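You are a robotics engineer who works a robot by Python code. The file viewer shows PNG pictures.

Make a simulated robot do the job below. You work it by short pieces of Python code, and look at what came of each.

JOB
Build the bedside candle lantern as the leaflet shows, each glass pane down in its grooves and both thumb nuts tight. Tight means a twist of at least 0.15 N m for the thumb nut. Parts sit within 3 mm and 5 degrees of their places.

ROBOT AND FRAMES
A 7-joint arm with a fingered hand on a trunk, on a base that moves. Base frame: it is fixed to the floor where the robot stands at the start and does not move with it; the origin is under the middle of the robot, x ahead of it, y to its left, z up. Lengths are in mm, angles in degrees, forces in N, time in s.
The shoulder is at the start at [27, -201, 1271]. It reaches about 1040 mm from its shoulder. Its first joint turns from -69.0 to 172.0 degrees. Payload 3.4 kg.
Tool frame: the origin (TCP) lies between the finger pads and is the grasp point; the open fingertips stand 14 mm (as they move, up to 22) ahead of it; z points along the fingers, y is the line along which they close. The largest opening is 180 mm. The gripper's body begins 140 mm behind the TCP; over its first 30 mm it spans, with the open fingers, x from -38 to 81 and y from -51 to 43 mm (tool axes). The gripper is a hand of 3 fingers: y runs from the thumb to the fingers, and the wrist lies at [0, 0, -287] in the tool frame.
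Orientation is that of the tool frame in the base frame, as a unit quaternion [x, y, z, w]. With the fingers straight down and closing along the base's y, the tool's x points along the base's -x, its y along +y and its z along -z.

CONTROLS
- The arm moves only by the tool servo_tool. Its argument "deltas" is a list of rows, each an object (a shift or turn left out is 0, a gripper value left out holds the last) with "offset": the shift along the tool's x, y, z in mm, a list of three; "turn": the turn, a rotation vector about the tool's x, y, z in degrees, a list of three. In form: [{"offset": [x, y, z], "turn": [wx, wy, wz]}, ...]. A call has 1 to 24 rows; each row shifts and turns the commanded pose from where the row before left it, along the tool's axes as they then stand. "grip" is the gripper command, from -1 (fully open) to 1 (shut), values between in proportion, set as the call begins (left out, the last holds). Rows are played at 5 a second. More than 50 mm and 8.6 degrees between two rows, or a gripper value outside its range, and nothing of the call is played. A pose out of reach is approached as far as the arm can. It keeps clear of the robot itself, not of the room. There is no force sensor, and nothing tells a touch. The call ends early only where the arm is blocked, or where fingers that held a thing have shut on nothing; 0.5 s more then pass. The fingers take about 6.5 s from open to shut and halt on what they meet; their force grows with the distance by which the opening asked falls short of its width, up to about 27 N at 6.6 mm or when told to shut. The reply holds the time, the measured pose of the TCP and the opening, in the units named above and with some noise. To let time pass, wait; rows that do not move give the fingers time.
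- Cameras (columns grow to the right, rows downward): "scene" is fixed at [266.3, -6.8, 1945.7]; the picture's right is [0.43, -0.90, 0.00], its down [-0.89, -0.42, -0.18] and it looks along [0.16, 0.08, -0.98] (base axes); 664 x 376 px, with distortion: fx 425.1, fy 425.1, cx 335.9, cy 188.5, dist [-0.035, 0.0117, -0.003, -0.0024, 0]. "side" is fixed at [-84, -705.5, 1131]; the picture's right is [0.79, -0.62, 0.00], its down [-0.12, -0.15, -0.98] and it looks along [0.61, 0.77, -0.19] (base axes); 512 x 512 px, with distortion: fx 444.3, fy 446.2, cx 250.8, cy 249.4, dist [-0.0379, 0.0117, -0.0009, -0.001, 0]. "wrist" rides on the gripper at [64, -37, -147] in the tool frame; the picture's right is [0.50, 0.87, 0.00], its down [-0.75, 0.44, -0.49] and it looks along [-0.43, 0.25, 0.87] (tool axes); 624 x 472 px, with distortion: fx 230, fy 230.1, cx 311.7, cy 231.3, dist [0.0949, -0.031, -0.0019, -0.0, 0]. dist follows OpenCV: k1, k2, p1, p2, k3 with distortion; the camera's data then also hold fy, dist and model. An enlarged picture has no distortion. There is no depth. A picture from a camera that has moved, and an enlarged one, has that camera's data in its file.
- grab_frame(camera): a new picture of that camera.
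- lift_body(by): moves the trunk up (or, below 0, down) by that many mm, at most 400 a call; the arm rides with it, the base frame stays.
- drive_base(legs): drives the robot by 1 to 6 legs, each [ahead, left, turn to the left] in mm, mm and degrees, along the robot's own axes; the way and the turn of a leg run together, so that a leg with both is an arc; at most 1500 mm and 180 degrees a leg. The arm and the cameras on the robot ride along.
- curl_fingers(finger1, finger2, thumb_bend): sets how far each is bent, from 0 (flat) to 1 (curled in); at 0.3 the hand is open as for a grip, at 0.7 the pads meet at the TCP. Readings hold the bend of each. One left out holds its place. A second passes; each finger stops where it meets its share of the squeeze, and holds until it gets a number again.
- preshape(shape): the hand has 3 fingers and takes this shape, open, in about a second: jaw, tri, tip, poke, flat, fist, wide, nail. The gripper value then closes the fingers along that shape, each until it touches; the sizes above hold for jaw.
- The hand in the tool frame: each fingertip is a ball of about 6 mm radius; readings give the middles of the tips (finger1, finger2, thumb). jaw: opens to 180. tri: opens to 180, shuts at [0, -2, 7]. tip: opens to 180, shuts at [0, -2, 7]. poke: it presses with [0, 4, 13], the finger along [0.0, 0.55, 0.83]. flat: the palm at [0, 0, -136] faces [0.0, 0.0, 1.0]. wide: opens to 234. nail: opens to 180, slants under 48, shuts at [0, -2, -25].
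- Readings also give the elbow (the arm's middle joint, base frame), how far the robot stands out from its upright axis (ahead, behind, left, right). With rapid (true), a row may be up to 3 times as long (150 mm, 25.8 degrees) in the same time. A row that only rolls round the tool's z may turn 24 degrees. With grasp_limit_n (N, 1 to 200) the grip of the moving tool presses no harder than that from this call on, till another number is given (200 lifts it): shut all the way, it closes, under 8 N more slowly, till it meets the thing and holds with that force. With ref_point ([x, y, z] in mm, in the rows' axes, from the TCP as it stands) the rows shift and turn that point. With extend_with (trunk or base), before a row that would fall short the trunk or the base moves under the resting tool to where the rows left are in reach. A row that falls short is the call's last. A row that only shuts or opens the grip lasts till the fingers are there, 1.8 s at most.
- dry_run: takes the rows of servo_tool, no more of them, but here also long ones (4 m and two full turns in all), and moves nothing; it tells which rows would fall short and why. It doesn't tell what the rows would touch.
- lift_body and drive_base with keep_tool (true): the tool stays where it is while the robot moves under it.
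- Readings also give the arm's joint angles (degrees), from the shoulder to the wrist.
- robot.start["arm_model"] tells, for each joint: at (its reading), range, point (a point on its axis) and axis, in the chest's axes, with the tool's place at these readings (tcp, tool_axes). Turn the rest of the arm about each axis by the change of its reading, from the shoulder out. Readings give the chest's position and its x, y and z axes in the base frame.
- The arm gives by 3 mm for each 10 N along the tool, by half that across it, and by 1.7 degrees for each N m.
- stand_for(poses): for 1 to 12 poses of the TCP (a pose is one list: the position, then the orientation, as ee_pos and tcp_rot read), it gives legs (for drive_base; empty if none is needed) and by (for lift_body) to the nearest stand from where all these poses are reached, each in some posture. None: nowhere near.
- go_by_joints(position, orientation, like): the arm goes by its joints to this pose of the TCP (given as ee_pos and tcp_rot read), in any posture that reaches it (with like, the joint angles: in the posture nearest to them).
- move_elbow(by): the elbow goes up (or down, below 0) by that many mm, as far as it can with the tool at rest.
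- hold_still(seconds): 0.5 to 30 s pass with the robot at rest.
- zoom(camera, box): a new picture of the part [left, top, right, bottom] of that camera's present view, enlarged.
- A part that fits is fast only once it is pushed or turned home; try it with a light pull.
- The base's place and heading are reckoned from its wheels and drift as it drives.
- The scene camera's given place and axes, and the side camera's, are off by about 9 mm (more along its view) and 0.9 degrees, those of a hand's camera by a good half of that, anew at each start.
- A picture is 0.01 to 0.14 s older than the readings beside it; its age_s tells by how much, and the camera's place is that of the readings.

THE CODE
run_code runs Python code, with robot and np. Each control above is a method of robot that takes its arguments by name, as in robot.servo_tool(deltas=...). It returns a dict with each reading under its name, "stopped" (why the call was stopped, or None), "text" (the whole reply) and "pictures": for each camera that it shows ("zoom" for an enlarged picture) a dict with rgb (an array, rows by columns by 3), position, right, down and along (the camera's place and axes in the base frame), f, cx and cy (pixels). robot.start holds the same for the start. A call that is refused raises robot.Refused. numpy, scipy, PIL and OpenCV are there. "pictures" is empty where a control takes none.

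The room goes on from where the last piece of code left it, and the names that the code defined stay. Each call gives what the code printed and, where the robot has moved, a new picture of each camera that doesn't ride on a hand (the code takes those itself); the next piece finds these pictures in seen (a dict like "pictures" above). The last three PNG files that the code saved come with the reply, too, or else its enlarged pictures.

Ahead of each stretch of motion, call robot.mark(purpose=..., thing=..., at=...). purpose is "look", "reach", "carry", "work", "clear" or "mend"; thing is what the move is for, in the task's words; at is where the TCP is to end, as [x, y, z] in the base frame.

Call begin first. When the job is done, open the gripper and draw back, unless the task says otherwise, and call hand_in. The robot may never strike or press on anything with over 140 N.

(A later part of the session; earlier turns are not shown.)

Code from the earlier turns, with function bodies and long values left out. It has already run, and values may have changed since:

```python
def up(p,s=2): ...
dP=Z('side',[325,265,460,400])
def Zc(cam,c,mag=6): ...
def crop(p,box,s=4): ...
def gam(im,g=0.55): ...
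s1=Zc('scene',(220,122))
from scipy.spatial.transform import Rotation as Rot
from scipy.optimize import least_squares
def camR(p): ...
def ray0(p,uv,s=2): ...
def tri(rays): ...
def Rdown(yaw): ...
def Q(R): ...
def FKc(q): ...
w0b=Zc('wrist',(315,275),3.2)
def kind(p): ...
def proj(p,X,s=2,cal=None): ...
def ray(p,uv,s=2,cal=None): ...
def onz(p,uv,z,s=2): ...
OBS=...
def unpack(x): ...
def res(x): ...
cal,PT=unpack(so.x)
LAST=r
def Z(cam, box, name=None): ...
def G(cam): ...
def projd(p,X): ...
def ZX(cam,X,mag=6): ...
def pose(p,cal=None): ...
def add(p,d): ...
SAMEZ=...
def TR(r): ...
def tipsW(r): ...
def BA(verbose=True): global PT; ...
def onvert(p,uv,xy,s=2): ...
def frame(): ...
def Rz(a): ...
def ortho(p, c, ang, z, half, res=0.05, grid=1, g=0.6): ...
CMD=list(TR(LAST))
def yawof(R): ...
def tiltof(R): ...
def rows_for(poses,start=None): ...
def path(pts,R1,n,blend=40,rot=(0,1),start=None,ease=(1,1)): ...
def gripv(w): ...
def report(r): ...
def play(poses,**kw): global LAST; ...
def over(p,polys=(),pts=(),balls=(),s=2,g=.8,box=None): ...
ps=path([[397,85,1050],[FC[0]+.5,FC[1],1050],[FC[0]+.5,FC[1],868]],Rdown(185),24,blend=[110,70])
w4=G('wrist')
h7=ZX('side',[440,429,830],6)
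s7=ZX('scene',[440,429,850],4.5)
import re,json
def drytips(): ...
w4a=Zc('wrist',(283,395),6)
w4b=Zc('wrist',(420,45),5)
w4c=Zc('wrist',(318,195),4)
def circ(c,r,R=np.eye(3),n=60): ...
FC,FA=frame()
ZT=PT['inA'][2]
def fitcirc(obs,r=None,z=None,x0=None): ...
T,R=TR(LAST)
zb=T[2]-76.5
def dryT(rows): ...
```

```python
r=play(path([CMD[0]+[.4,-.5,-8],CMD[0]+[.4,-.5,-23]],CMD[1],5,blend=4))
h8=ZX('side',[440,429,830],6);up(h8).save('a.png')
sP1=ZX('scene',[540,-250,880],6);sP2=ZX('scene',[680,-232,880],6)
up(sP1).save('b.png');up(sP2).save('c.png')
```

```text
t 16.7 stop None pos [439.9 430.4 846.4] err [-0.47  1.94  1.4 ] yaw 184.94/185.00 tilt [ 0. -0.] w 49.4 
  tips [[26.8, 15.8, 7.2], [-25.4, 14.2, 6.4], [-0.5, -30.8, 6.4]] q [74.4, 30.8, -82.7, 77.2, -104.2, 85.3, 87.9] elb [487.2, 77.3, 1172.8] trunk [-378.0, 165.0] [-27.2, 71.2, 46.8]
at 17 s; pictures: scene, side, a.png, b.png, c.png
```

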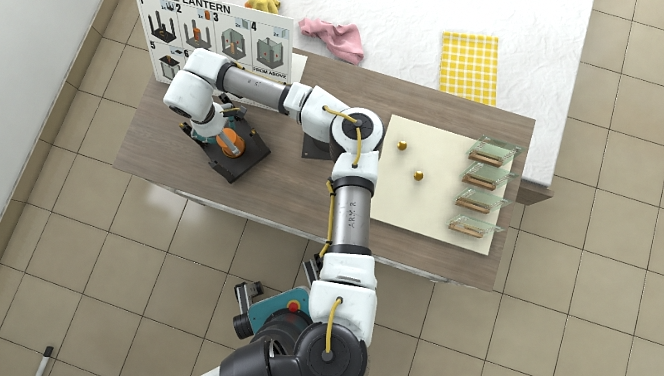

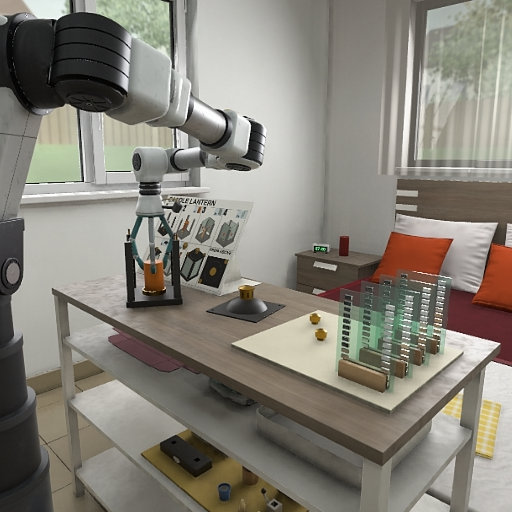

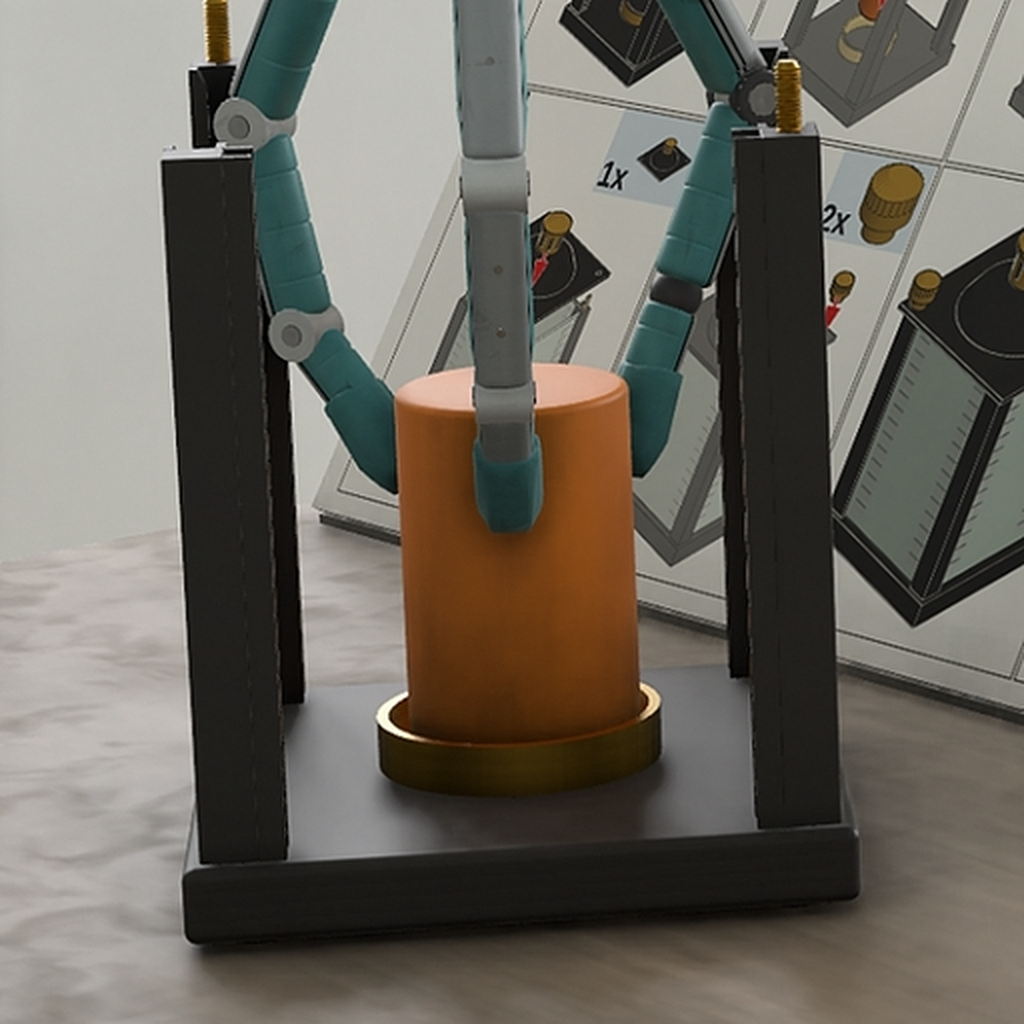

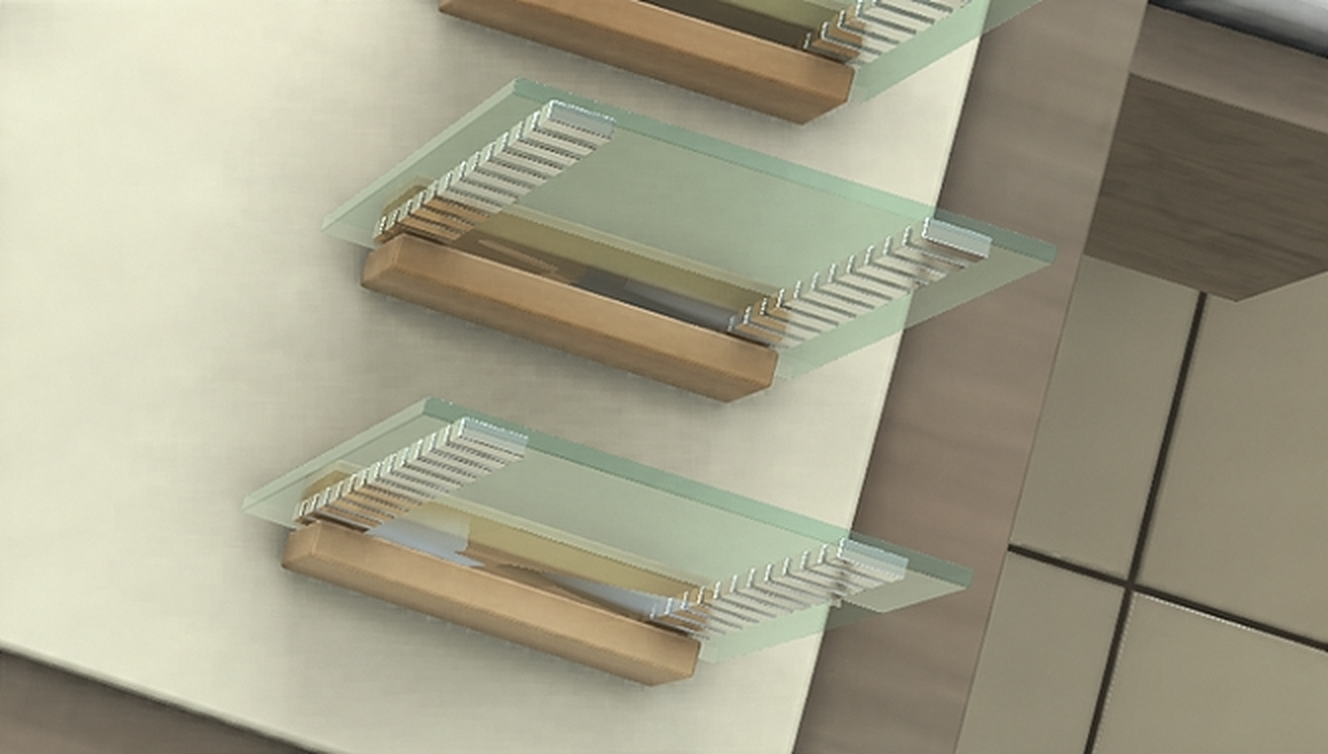

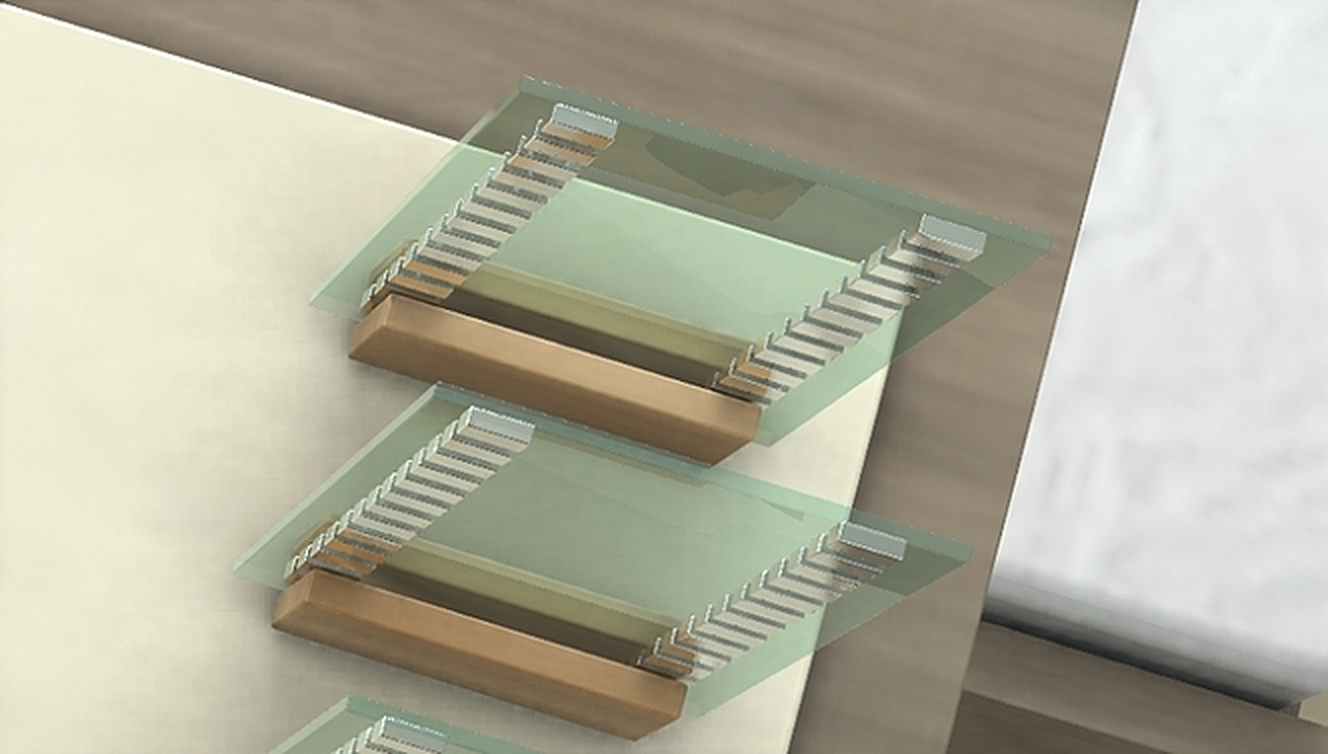

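```python
print(h7['cx'],h8['cx'],h7['cy'],h8['cy'])
print('far-left top',tri([ray(sP1,(428,397)),ray(dP,(122,176)),ray(w0b,(904,568))]))
print('near-left top',tri([ray(sP1,(423,413)),ray(dP,(114,179)),ray(w0b,(909,558))]))
print('p4',tri([ray(sP2,(1052,236)),ray(dP,(955,101))]),tri([ray(sP2,(519,91)),ray(dP,(534,34))]))
print('bottom',tri([ray(sP1,(243,511)),ray(dP,(78,797))]),tri([ray(sP1,(713,665)),ray(dP,(508,966)),ray(w0b,(569,169))]))
ZP=915.5
PANE=[]
for p,cs,bs in [(sP1,[(428,397),(423,413),(973,570),(968,587)],[(243,511),(713,665)]),(sP1,[(517,78),(512,94),(1056,246),(1052,262)],[(322,231),(787,381)]),(sP2,[(438,382),(433,398),(973,545),(968,562)],[(234,572),(694,718)]),(sP2,[(524,75),(519,91),(1052,236),(1048,252)],[(310,305),(766,447)])]:
    X=np.array([onz(p,uv,ZP) for uv in cs]);B=np.array([onz(p,uv,757.2) for uv in bs]);d=X[:2].mean(0)-X[2:].mean(0);a=np.degrees(np.arctan2(d[1],d[0]))-90
    print(X.mean(0),'w',np.linalg.norm(d),'t',np.linalg.norm(X[0]-X[1]),'ang',a,'lean',Rz(-a)@(X[[1,3]].mean(0)-B.mean(0)),np.linalg.norm(B[0]-B[1]));PANE.append((X.mean(0),a))
print(robot.dry_run(deltas=[{'offset':[1400,0,0]}])['text'])
```

```text
838.5 837.5 120.5 121.0
far-left top (array([ 506.34, -200.88,  916.11]), [0.22203335820465678, 0.09729093252816905, 0.30419887833318787])
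near-left top (array([ 502.81, -201.43,  915.85]), [0.22512774754501258, 0.17611651633695471, 0.27022648072496475])
p4 (array([ 729.33, -286.79,  916.71]), [0.3133063367571772, 0.3133063367572046]) (array([ 711.2 , -173.97,  915.62]), [0.3179918076300189, 0.3179918076301193])
bottom (array([ 498.53, -202.16,  758.93]), [0.2781637564579685, 0.27816375645797836]) (array([ 513.32, -315.18,  758.85]), [0.5337480936538924, 0.2967937907688972, 0.7935708426725987])
[ 511.9  -257.63  915.5 ] w 113.98202475195957 t 3.507413705106638 ang 7.446087825723737 lean [  4.15   0.75 158.3 ] 113.76900188728108
[ 581.39 -248.49  915.5 ] w 113.9413120349571 t 3.588000872150955 ang 7.5233476642501955 lean [  3.95   0.48 158.3 ] 113.55112692006125
[ 650.91 -239.71  915.5 ] w 114.11311165860194 t 3.6694753457962723 ang 7.546081922904236 lean [  3.43   0.3  158.3 ] 113.30283239612504
[ 720.6  -230.57  915.5 ] w 113.97771752299504 t 3.7524813410086395 ang 7.302774462049797 lean [  3.87   0.26 158.3 ] 113.24767915643
would fall short: row 1 (row 1: joint 3, 4 at its end (1 is at the shoulder); short by 303.0 mm and 0.0 degrees; no clear posture reaches the last pose from here; it does with the base -318.0 mm ahead and -318.0 to the left; with extend_with the robot looks for a place from which the rows are in reach)
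fingertips at the last pose, as now bent (base frame): [[549.0, -993.0, 840.0], [546.0, -941.0, 840.0], [592.0, -962.0, 840.0]]
at 17 s; pictures: scene, side
```

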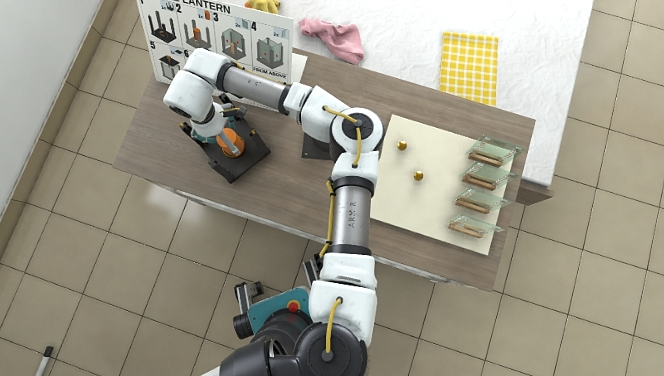

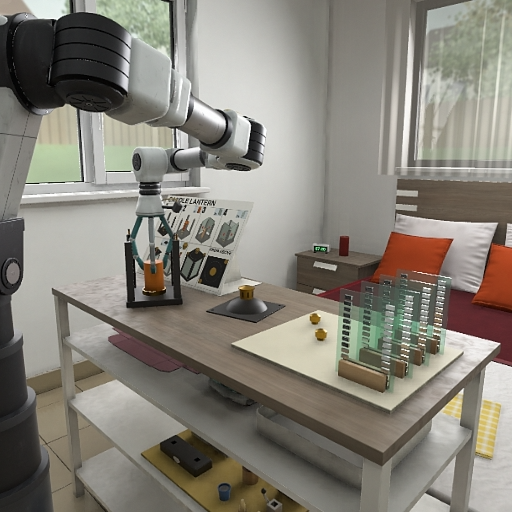

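```python
def syncR():
    cols=[]
    for k in range(3):
        e=np.zeros(3);e[k]=1400
        cols.append((dryT([{'offset':e.tolist()}]*2)-dryT([{'offset':(-e).tolist()}]*2)).mean(0)/5600)
    U,S,Vt=np.linalg.svd(np.array(cols).T);return U@Vt
def syncT(R):
    acc=[]
    for k in range(4):
        d=np.ones(3)*(k-1.5)/4
        for tn in [[0,0,0],[0,0,180],[180,0,0],[0,180,0]]:
            acc.append(dryT([{'offset':(R.T@d).tolist(),'turn':tn}]).mean(0))
    return np.mean(acc,0)
import time;t0=time.time()
Rs=syncR();Ts=syncT(Rs);print(time.time()-t0)
print(Ts,yawof(Rs),tiltof(Rs),CMD[0],TR(LAST)[0])
```

```text
6.397944927215576
[439.79 429.6  846.38] 185.03018023085752 [0.22 0.01] [440.37 428.46 845.  ] [439.9 430.4 846.4]
at 17 s; pictures: scene, side
```

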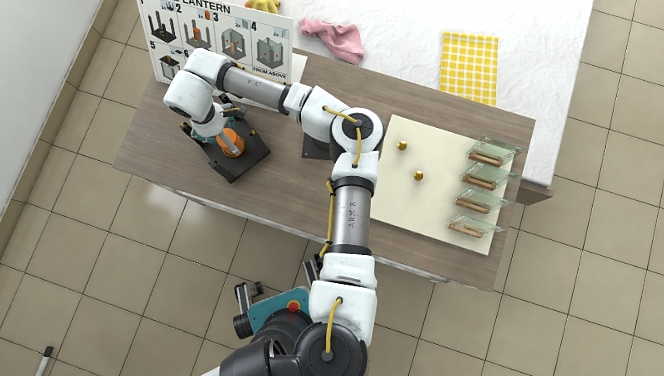

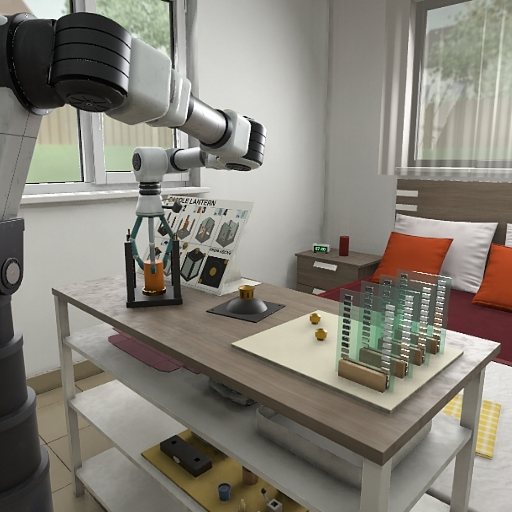

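```python
CMD[:]=[Ts,Rs]
def nrm(a): return np.array([np.cos(np.radians(a)),np.sin(np.radians(a)),0])
robot.mark(purpose='clear',thing='candle',at=[440,429,960])
r=play([tuple(CMD)]*4+path([[439.5,429,960]],Rdown(185),6),grip=gripv(68))
PA=7.46
def pgrasp(i): return np.r_[PANE[i][0][:2],909]-6*nrm(PA)
g=pgrasp(0)
robot.mark(purpose='reach',thing='glass pane',at=g.tolist())
ps=path([[442,415,1010],g+[0,0,100],g+[0,0,35]],Rdown(180+PA),22,blend=[40,60])
print(max(np.linalg.norm(x['offset']) for x in rows_for(ps)),[p[0].round(0).tolist() for p in ps[:8]])
r=play(ps,grip=gripv(30))
Rs=syncR();Ts=syncT(Rs);print(Ts-CMD[0],yawof(Rs),tiltof(Rs))
w5=G('wrist');up(w5).save('a.png')
s9=ZX('scene',[440,429,850],4.5);over(s9,pts=[PT[k] for k in ['studA','studB','postC','postD']]+[np.r_[FC[:2],868.3]]).save('b.png')
```

```text
t 20.3 stop None pos [438.4 429.4 960.5] err [-1.1  0.4  0.5] yaw 184.94/185.00 tilt [ 0. -0.] w 67.8 
  tips [[35.4, 21.1, 6.6], [-35.4, 19.8, 7.4], [0.0, -39.4, 7.2]] q [82.4, 31.8, -79.0, 80.8, -98.9, 95.0, 89.7] elb [497.0, 80.5, 1224.1] trunk [-378.0, 165.0] [-27.2, 71.2, 46.8]
46.51897501599115 [[440.0, 428.0, 963.0], [440.0, 425.0, 974.0], [441.0, 417.0, 995.0], [444.0, 390.0, 1009.0], [448.0, 351.0, 1010.0], [452.0, 307.0, 1010.0], [457.0, 261.0, 1010.0], [461.0, 215.0, 1010.0]]
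t 25.8 stop None pos [ 506.  -257.2  943.1] err [ 0.05  1.21 -0.9 ] yaw 187.38/187.46 tilt [-0.17  0.15] w 29.8 
  tips [[17.5, 11.2, 7.4], [-17.8, 11.1, 7.2], [0.1, -21.2, 7.3]] q [83.9, 132.3, -94.0, 110.3, -88.8, 79.4, 17.0] elb [196.9, -428.1, 1301.3] trunk [-378.0, 165.0] [-27.1, 71.2, 46.8]
[ 0.26  0.24 -0.25] 187.47272133085886 [-0.02 -0.01]
at 26 s; pictures: scene, side, a.png, b.png
```

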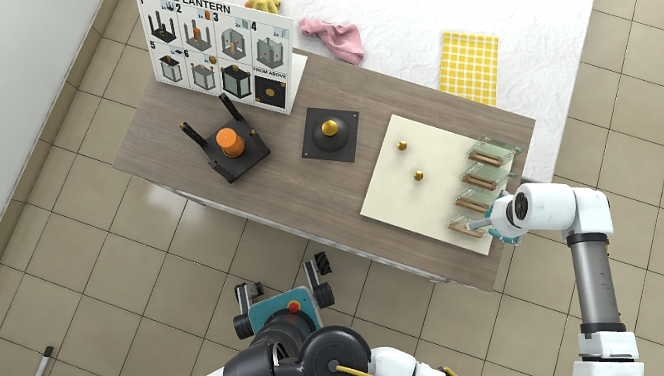

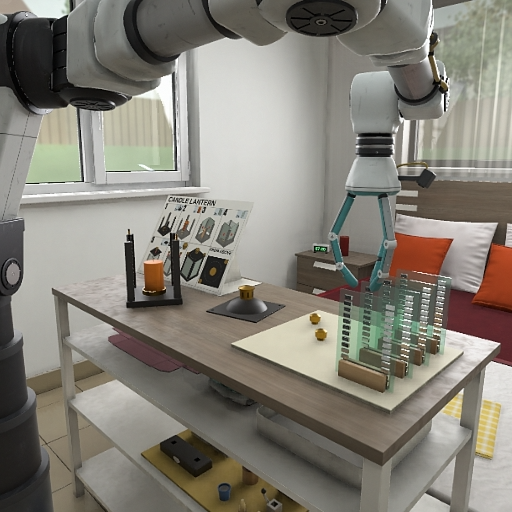

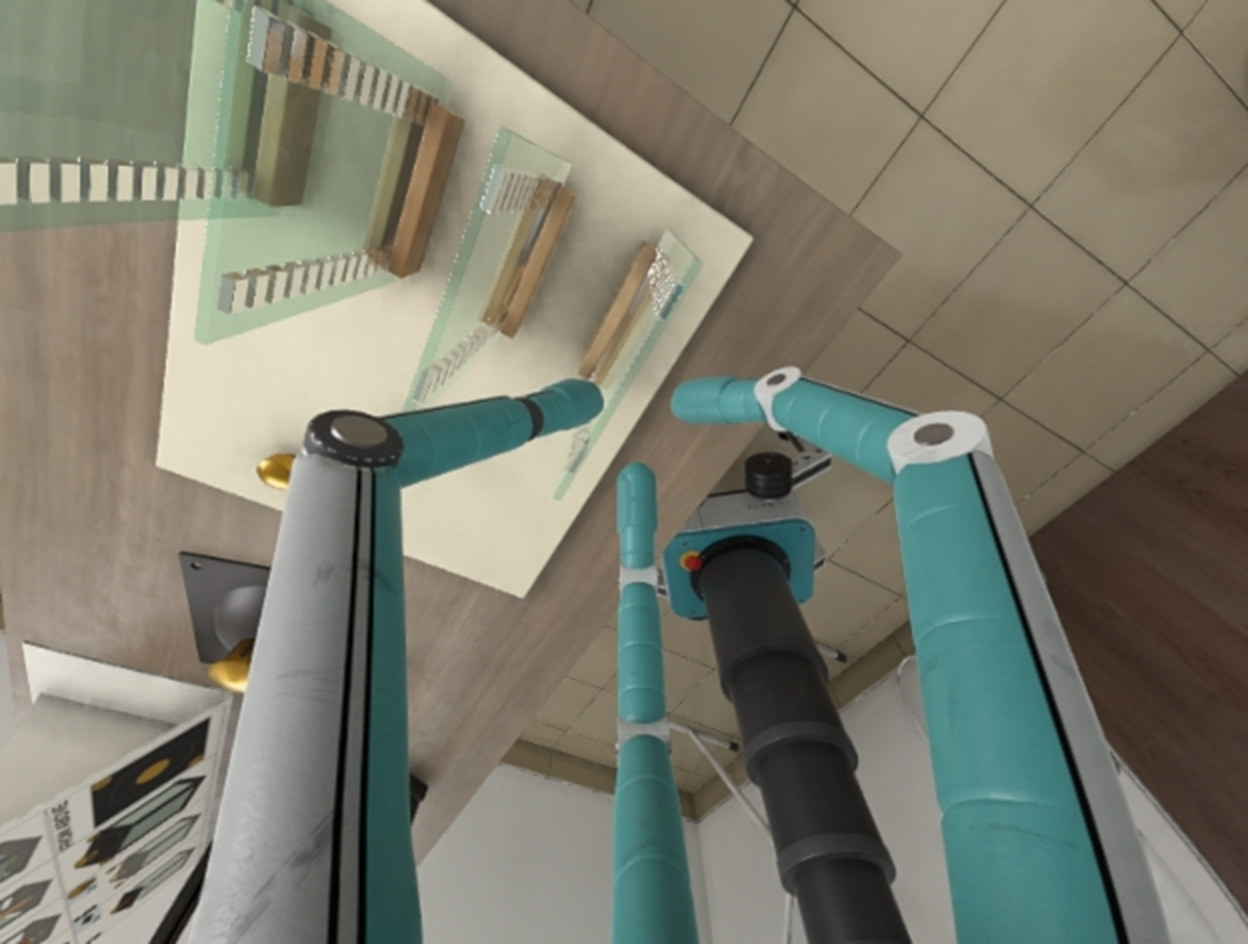

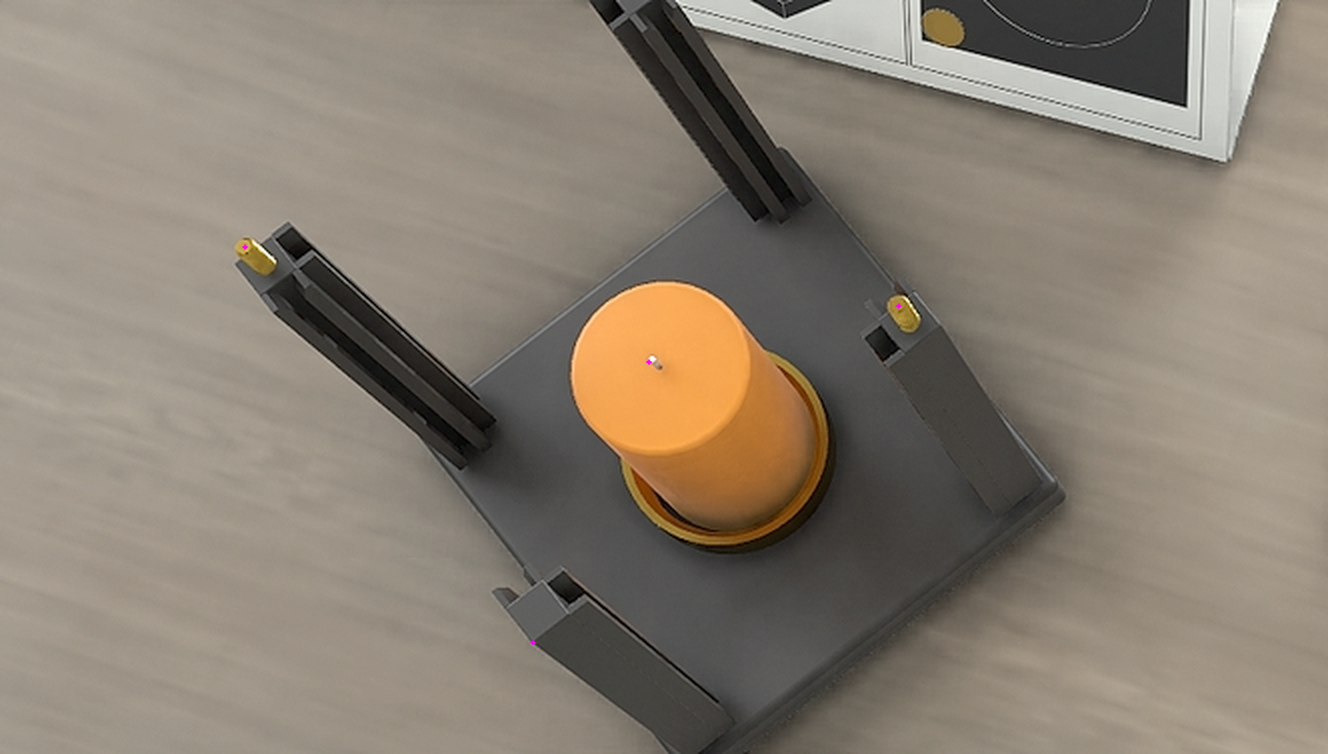

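```python
w5a=Zc('wrist',(330,185),3);w5b=Zc('wrist',(170,260),2.9)
def panebox(c,R,z=0,w=114,t=3.5): return [np.array(c)+R@[a*w/2,b*t/2,z] for a,b in [(1,1),(1,-1),(-1,-1),(-1,1)]]
over(w5a,polys=[panebox([511.8,-257.5,916],Rdown(PA+180))],pts=[PT['mat3']],g=1.3).save('a.png')
over(w5b,pts=[PT[k] for k in ['mat1','mat2','hole1','roof2']],g=1).save('b.png')
print([proj(w5b,PT[k]) for k in ['mat1','mat2','hole1','roof2']],proj(w5a,PT['mat3']))
```

```text
[array([1126.2 ,  701.13]), array([127.95, 319.5 ]), array([230.7 , 597.35]), array([186.14, 561.63])] [913.41  80.07]
at 26 s; pictures: a.png, b.png
```

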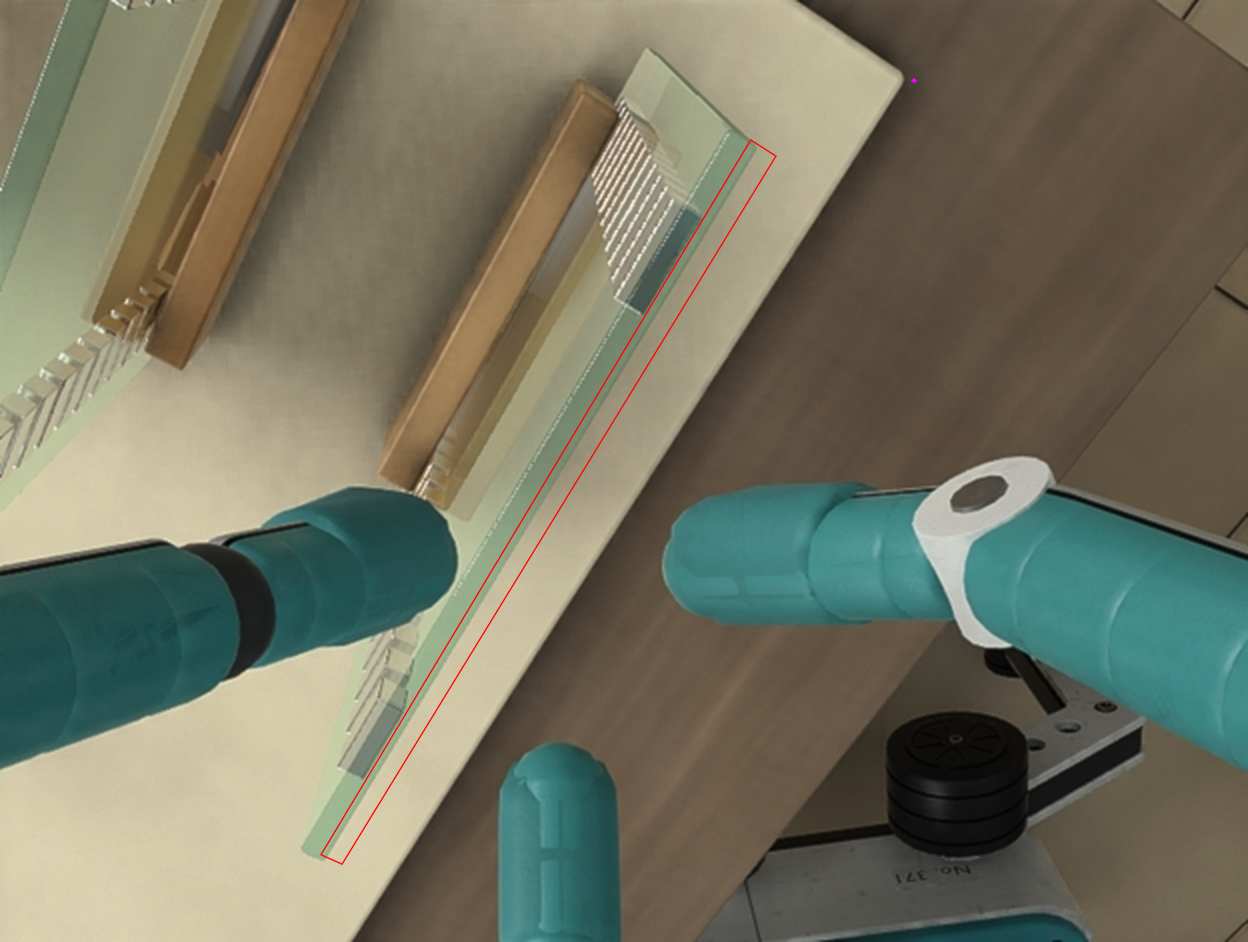

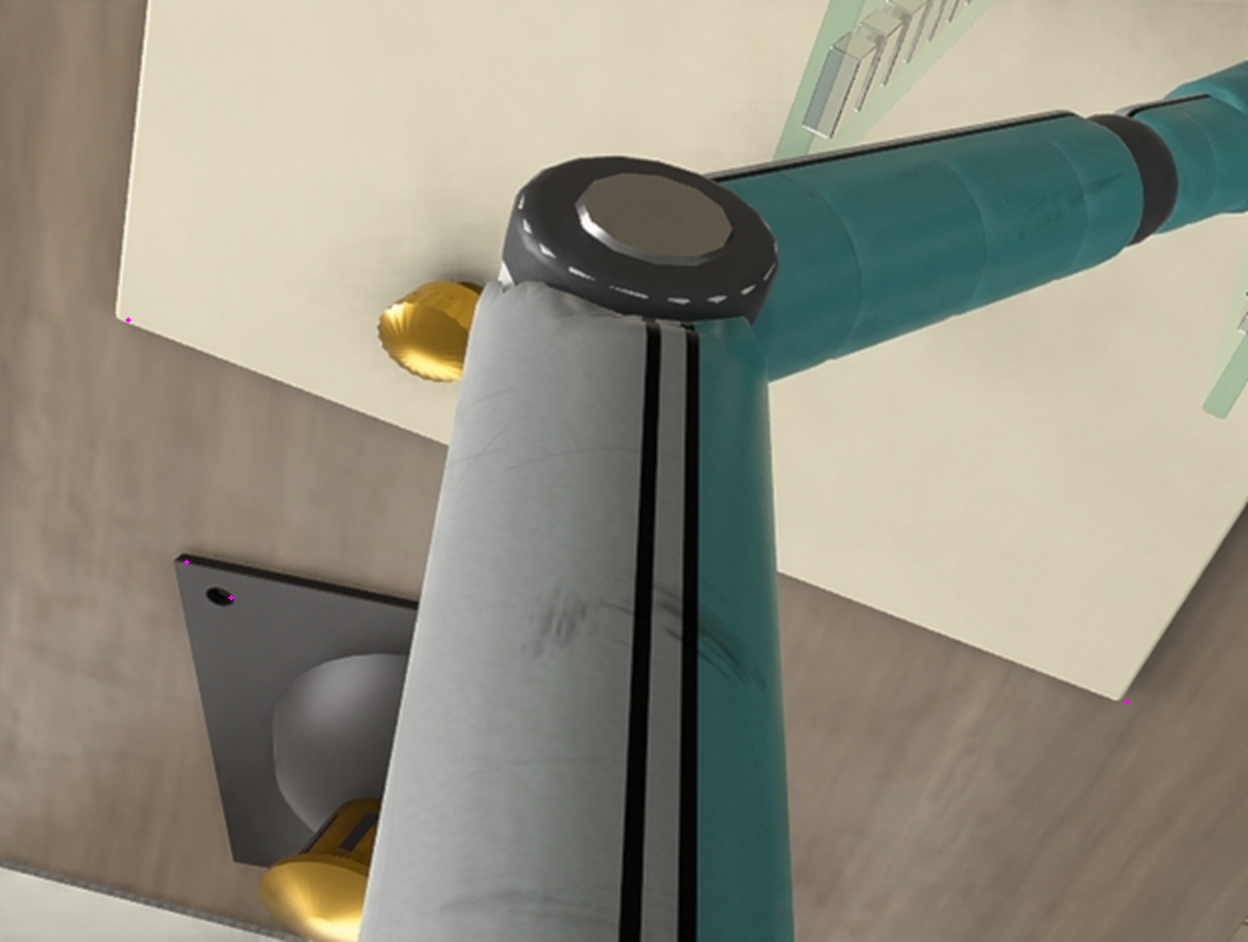

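```python
add(w5a,{'mat3':(904,76),'p1FR':(731,129),'p1NR':(756,145),'p1FL':(302,851),'p1NL':(323,861)})
add(w5b,{'mat1':(1117,701),'mat2':(117,318),'hole1':(220,596),'roof2':(176,561)})
add(sP1,{'p1FL':(428,397),'p1NL':(423,413),'p1FR':(973,570),'p1NR':(968,587)})
add(dP,{'p1FL':(122,176),'p1NL':(114,179)});add(w0b,{'p1FL':(904,568),'p1NL':(909,558)})
SAMEZ.append(['p1FL','p1NL','p1FR','p1NR'])
BA(True)
print(w5a['view'])
```

```text
cost 47.72188015695944 dof 138
scene [-1.1  -4.13  5.82 -0.26  1.33  0.49] [1.43 1.35 1.06 0.07 0.07 0.05]
side [ 1.75 -5.06 -0.89  0.14  0.77  0.23] [1.08 1.01 1.11 0.04 0.06 0.04]
wrist [-5.15 -1.17  1.64  0.51  0.04 -0.22] [0.64 0.69 0.77 0.06 0.06 0.06]
v0 [ 2.51  1.29  0.26  0.06 -0.04  0.11] [1.   1.06 0.4  0.06 0.07 0.06]
v1 [ 0.21  0.03 -0.01 -0.   -0.1   0.07] [0.33 0.34 0.25 0.05 0.06 0.05]
v2 [ 0.48 -0.14 -0.07 -0.04  0.01 -0.02] [0.26 0.26 0.24 0.05 0.06 0.05]
v5 [-0.22  0.06  0.18  0.01  0.02 -0.11] [0.33 0.32 0.25 0.07 0.08 0.06]
v8 [-0.33 -0.1  -0.2  -0.04  0.01  0.04] [0.33 0.32 0.25 0.05 0.06 0.05]
studA [406.81 515.11 945.85] [0.71 0.83 0.83] maxres 1.2
studB [469.73 343.77 945.97] [0.63 0.72 0.82] maxres 1.1
postC [344.53 395.09 929.43] [0.67 0.78 0.83] maxres 1.2
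ring [437.95 428.94 782.29] [0.77 0.96 0.93] maxres 0.1
wick [395.43  77.63 848.61] [0.61 0.65 0.84] maxres 1.0
roof1 [551.17 101.79 753.81] [0.65 0.69 0.88] maxres 1.2
roof2 [694.83 155.02 753.97] [0.74 0.76 0.88] maxres 2.0
roof3 [497.99 245.53 753.87] [0.7  0.78 0.88] maxres 0.9
hole1 [679.68 162.58 753.89] [0.73 0.74 0.88] maxres 1.1
hole2 [513.94 238.94 753.88] [0.71 0.77 0.88] maxres 0.9
mat1 [422.52  23.46 757.45] [0.64 0.66 0.86] maxres 1.6
mat2 [728.3   64.21 757.5 ] [0.75 0.76 0.87] maxres 0.7
mat3 [ 471.29 -342.29  757.48] [0.74 0.72 0.87] maxres 2.1
mat4 [ 777.53 -301.15  757.45] [1.12 0.88 0.88] maxres 0.6
tabNR [ 384.56 -393.15  750.48] [0.79 0.74 0.93] maxres 1.1
tabFR [ 898.19 -323.41  750.36] [1.35 0.93 0.94] maxres 1.6
tabNL [232.51 732.93 750.38] [0.99 1.55 0.94] maxres 1.5
legNR [ 383.21 -363.18    0.37] [1.34 1.17 2.75] maxres 0.2
roof4 [642.06 298.93 753.92] [0.76 0.82 0.88] maxres 1.1
postD [532.03 464.51 929.45] [0.73 0.83 0.84] maxres 1.6
inA [409.81 506.99 929.47] [0.72 0.83 0.83] maxres 3.4
inB [466.69 351.92 929.25] [0.64 0.72 0.84] maxres 3.3
p1FR [ 522.83 -312.74  916.04] [0.67 0.7  0.84] maxres 0.4
p1NR [ 519.36 -313.19  916.  ] [0.67 0.7  0.84] maxres 1.0
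p1FL [ 507.68 -199.63  916.08] [0.64 0.67 0.83] maxres 0.8
p1NL [ 504.18 -200.08  916.04] [0.64 0.67 0.83] maxres 1.1
v8
at 26 s; pictures: none, as the robot has not moved
```

```python
FC,FA=frame()
def panes():
    global PANE,PA
    PANE=[];ZP=PT['p1FL'][2]
    for p,cs in [(sP1,[(428,397),(423,413),(973,570),(968,587)]),(sP1,[(517,78),(512,94),(1056,246),(1052,262)]),(sP2,[(438,382),(433,398),(973,545),(968,562)]),(sP2,[(524,75),(519,91),(1052,236),(1048,252)])]:
        X=np.array([onz(p,uv,ZP) for uv in cs]);d=X[:2].mean(0)-X[2:].mean(0);a=np.degrees(np.arctan2(d[1],d[0]))-90;PANE.append((X.mean(0),a))
    PA=np.mean([a for X,a in PANE]);print(PANE,PA)
panes();g=pgrasp(0)+[0,-.7,0]
r=play(path([g],Rdown(180+PA),5),grip=gripv(24))
r=play([tuple(CMD)],grip=1,grasp_limit_n=15)
w6a=Zc('wrist',(335,190),2.6);gam(up(w6a),1.3).save('a.png')
h9=ZX('side',[512,-257,860],3.4);up(h9).save('b.png')
h10=ZX('side',[512,-257,910],6);up(h10).save('c.png')
```

```text
frame [438.27 429.62 937.67] 65.1651076600217 65.31803276431195 129.0654875295598 141.38065164201217
[(array([ 513.45, -256.38,  916.08]), np.float64(7.655926759748382)), (array([ 582.86, -246.99,  916.08]), np.float64(7.733650733335821)), (array([ 652.29, -237.96,  916.08]), np.float64(7.756852854004492)), (array([ 721.88, -228.57,  916.08]), np.float64(7.514053073279797))] 7.665120855092123
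t 27.3 stop None pos [ 507.3 -257.6  908.5] err [-0.2   0.28 -0.5 ] yaw 187.38/187.67 tilt [-0.02  0.32] w 24.3 
  tips [[15.0, 9.3, 7.3], [-15.8, 9.3, 7.2], [-0.2, -18.1, 7.3]] q [85.0, 131.0, -99.4, 109.3, -90.9, 75.2, 17.4] elb [203.5, -425.5, 1292.2] trunk [-378.0, 165.0] [-27.1, 71.2, 46.8]
t 29.3 stop None pos [ 507.7 -256.9  908.3] err [ 0.2   0.98 -0.7 ] yaw 187.38/187.67 tilt [-0.17  0.15] w 4.8 
  tips [[4.9, 3.9, 5.9], [-3.1, 4.4, 5.8], [-0.2, -7.1, 4.9]] q [85.1, 131.0, -99.5, 109.3, -91.0, 75.2, 17.4] elb [208.1, -425.6, 1291.6] trunk [-378.0, 165.0] [-27.1, 71.2, 46.8]
at 29 s; pictures: scene, side, a.png, b.png, c.png
```

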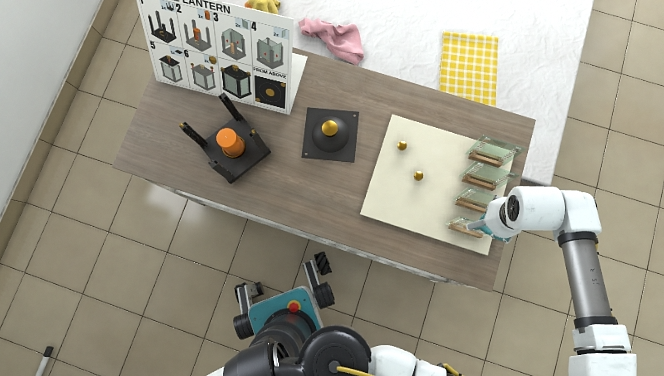

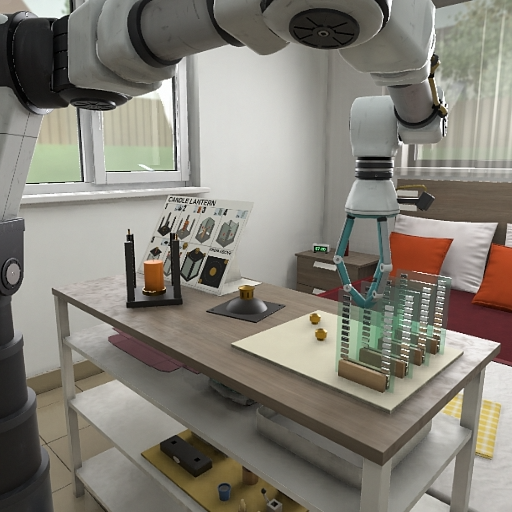

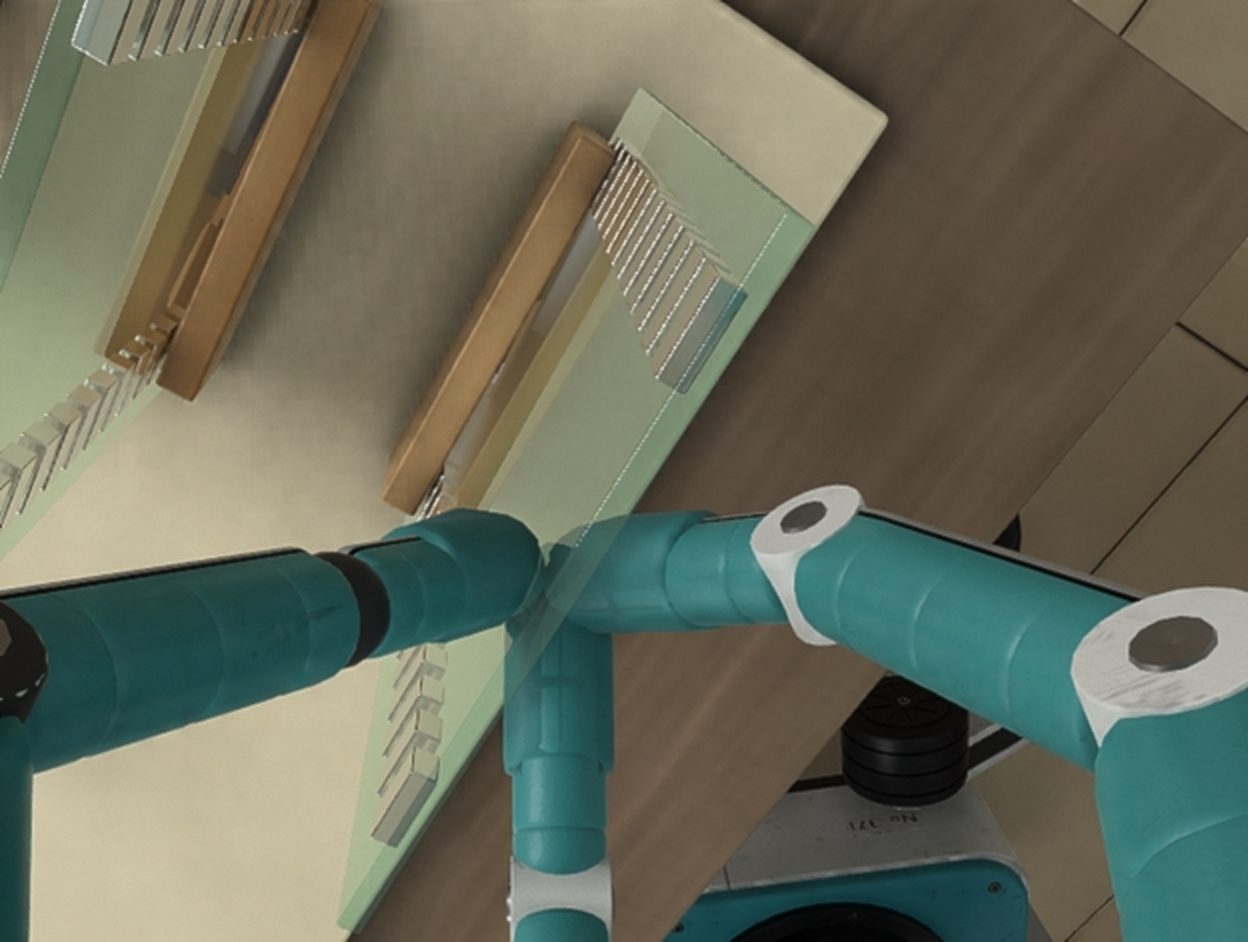

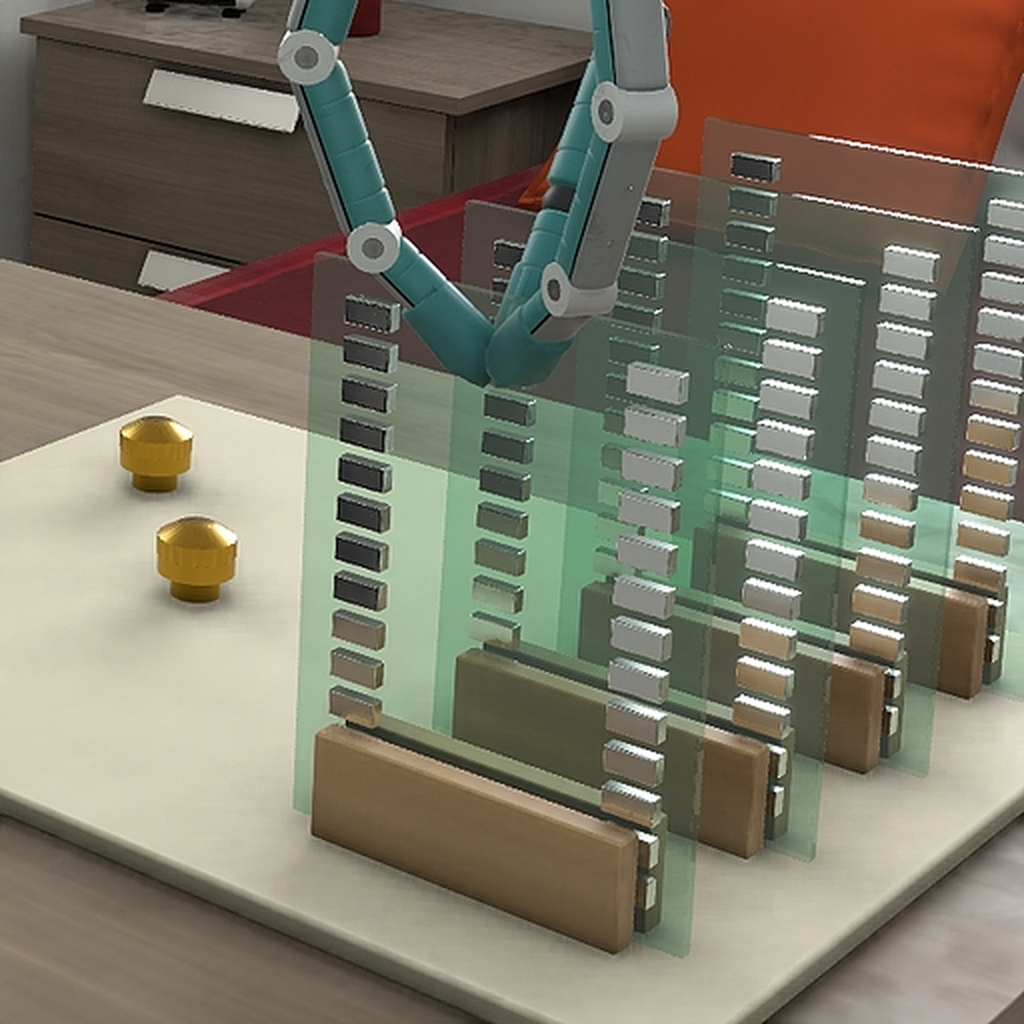

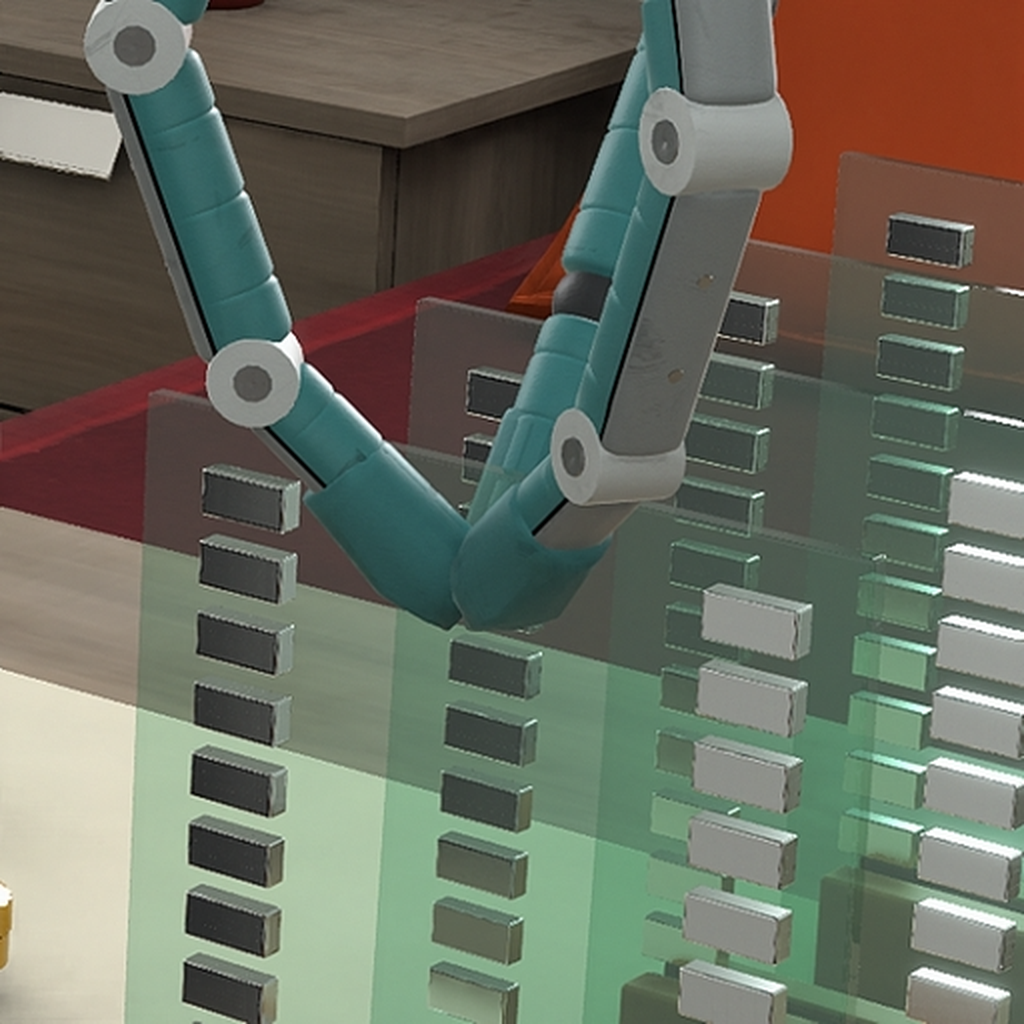

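```python
PH=157.5
def pc(a,b,c): return np.array([a*57,b*1.75,c*PH])
def fitbody(obs,x0=None,lines=(),prior=None):
    T,R=TR(LAST)
    def mk(x): return T+R@x[:3],R@Rot.from_rotvec(x[3:],degrees=True).as_matrix()
    def f(x):
        c,M=mk(x);r=[(proj(p,c+M@np.array(X))-uv)/1.2 for p,X,uv in obs]
        for p,A,B,uv in lines:
            a,b=proj(p,c+M@np.array(A)),proj(p,c+M@np.array(B));d=(b-a)/np.linalg.norm(b-a);e=np.array(uv)-a;r.append([(d[0]*e[1]-d[1]*e[0])/1.2])
        if prior is not None: r.append((x-prior[0])/prior[1])
        return np.concatenate(r)
    so=least_squares(f,np.array([0,-3,-8,0,0,0.]) if x0 is None else x0)
    print('in tool',so.x,'sd',np.sqrt(np.diag(np.linalg.inv(so.jac.T@so.jac))),'res',np.round(so.fun*1.2,1))
    return so.x,*mk(so.x)
x,c,M=fitbody([(w6a,pc(1,-1,0),(789,209)),(w6a,pc(1,1,0),(816,226)),(w6a,pc(-1,-1,0),(337,920)),(w6a,pc(-1,1,0),(356,931)),(w6a,pc(1,-1,1),(639,86)),(h9,pc(-1,1,0),(315,255)),(h9,pc(-1,1,1),(293,809)),(h9,pc(1,-1,1),(690,955))])
print(c,yawof(M),tiltof(M))
```

```text
in tool [ 1.17 -1.08 -7.45  0.53 -0.   -0.64] sd [0.08 0.08 0.16 0.09 0.07 0.08] res [-0.   0.2 -0.6 -0.1 -0.9  2.2  1.5 -0.1 -0.   2.   2.7  1.5  2.4  0.3  0.6  0.8]
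[ 508.95 -257.94  915.74] 188.02054053763237 [0.35 0.22]
at 29 s; pictures: none, as the robot has not moved
```

```python
def slot(k):
    a=FA+90*k; return FC+64.7*nrm(a)
robot.mark(purpose='carry',thing='glass pane',at=(slot(0)+[0,0,921]).tolist())
r=play(path([CMD[0]+[0,0,60]],CMD[1],7))
w7a=Zc('wrist',(335,195),2.5);gam(up(w7a),1.3).save('a.png')
h11=ZX('side',[512,-257,900],3.4);up(h11).save('b.png')
```

```text
t 31.2 stop None pos [ 507.  -257.8  968.6] err [-0.5   0.08 -0.4 ] yaw 187.38/187.67 tilt [-0.17  0.15] w 4.9 
  tips [[4.9, 3.9, 5.9], [-2.8, 4.9, 5.9], [-0.2, -7.1, 4.9]] q [83.6, 132.6, -90.5, 110.3, -87.5, 82.3, 16.9] elb [194.6, -426.7, 1305.3] trunk [-378.0, 165.0] [-27.2, 71.2, 46.8]
at 31 s; pictures: scene, side, a.png, b.png
```

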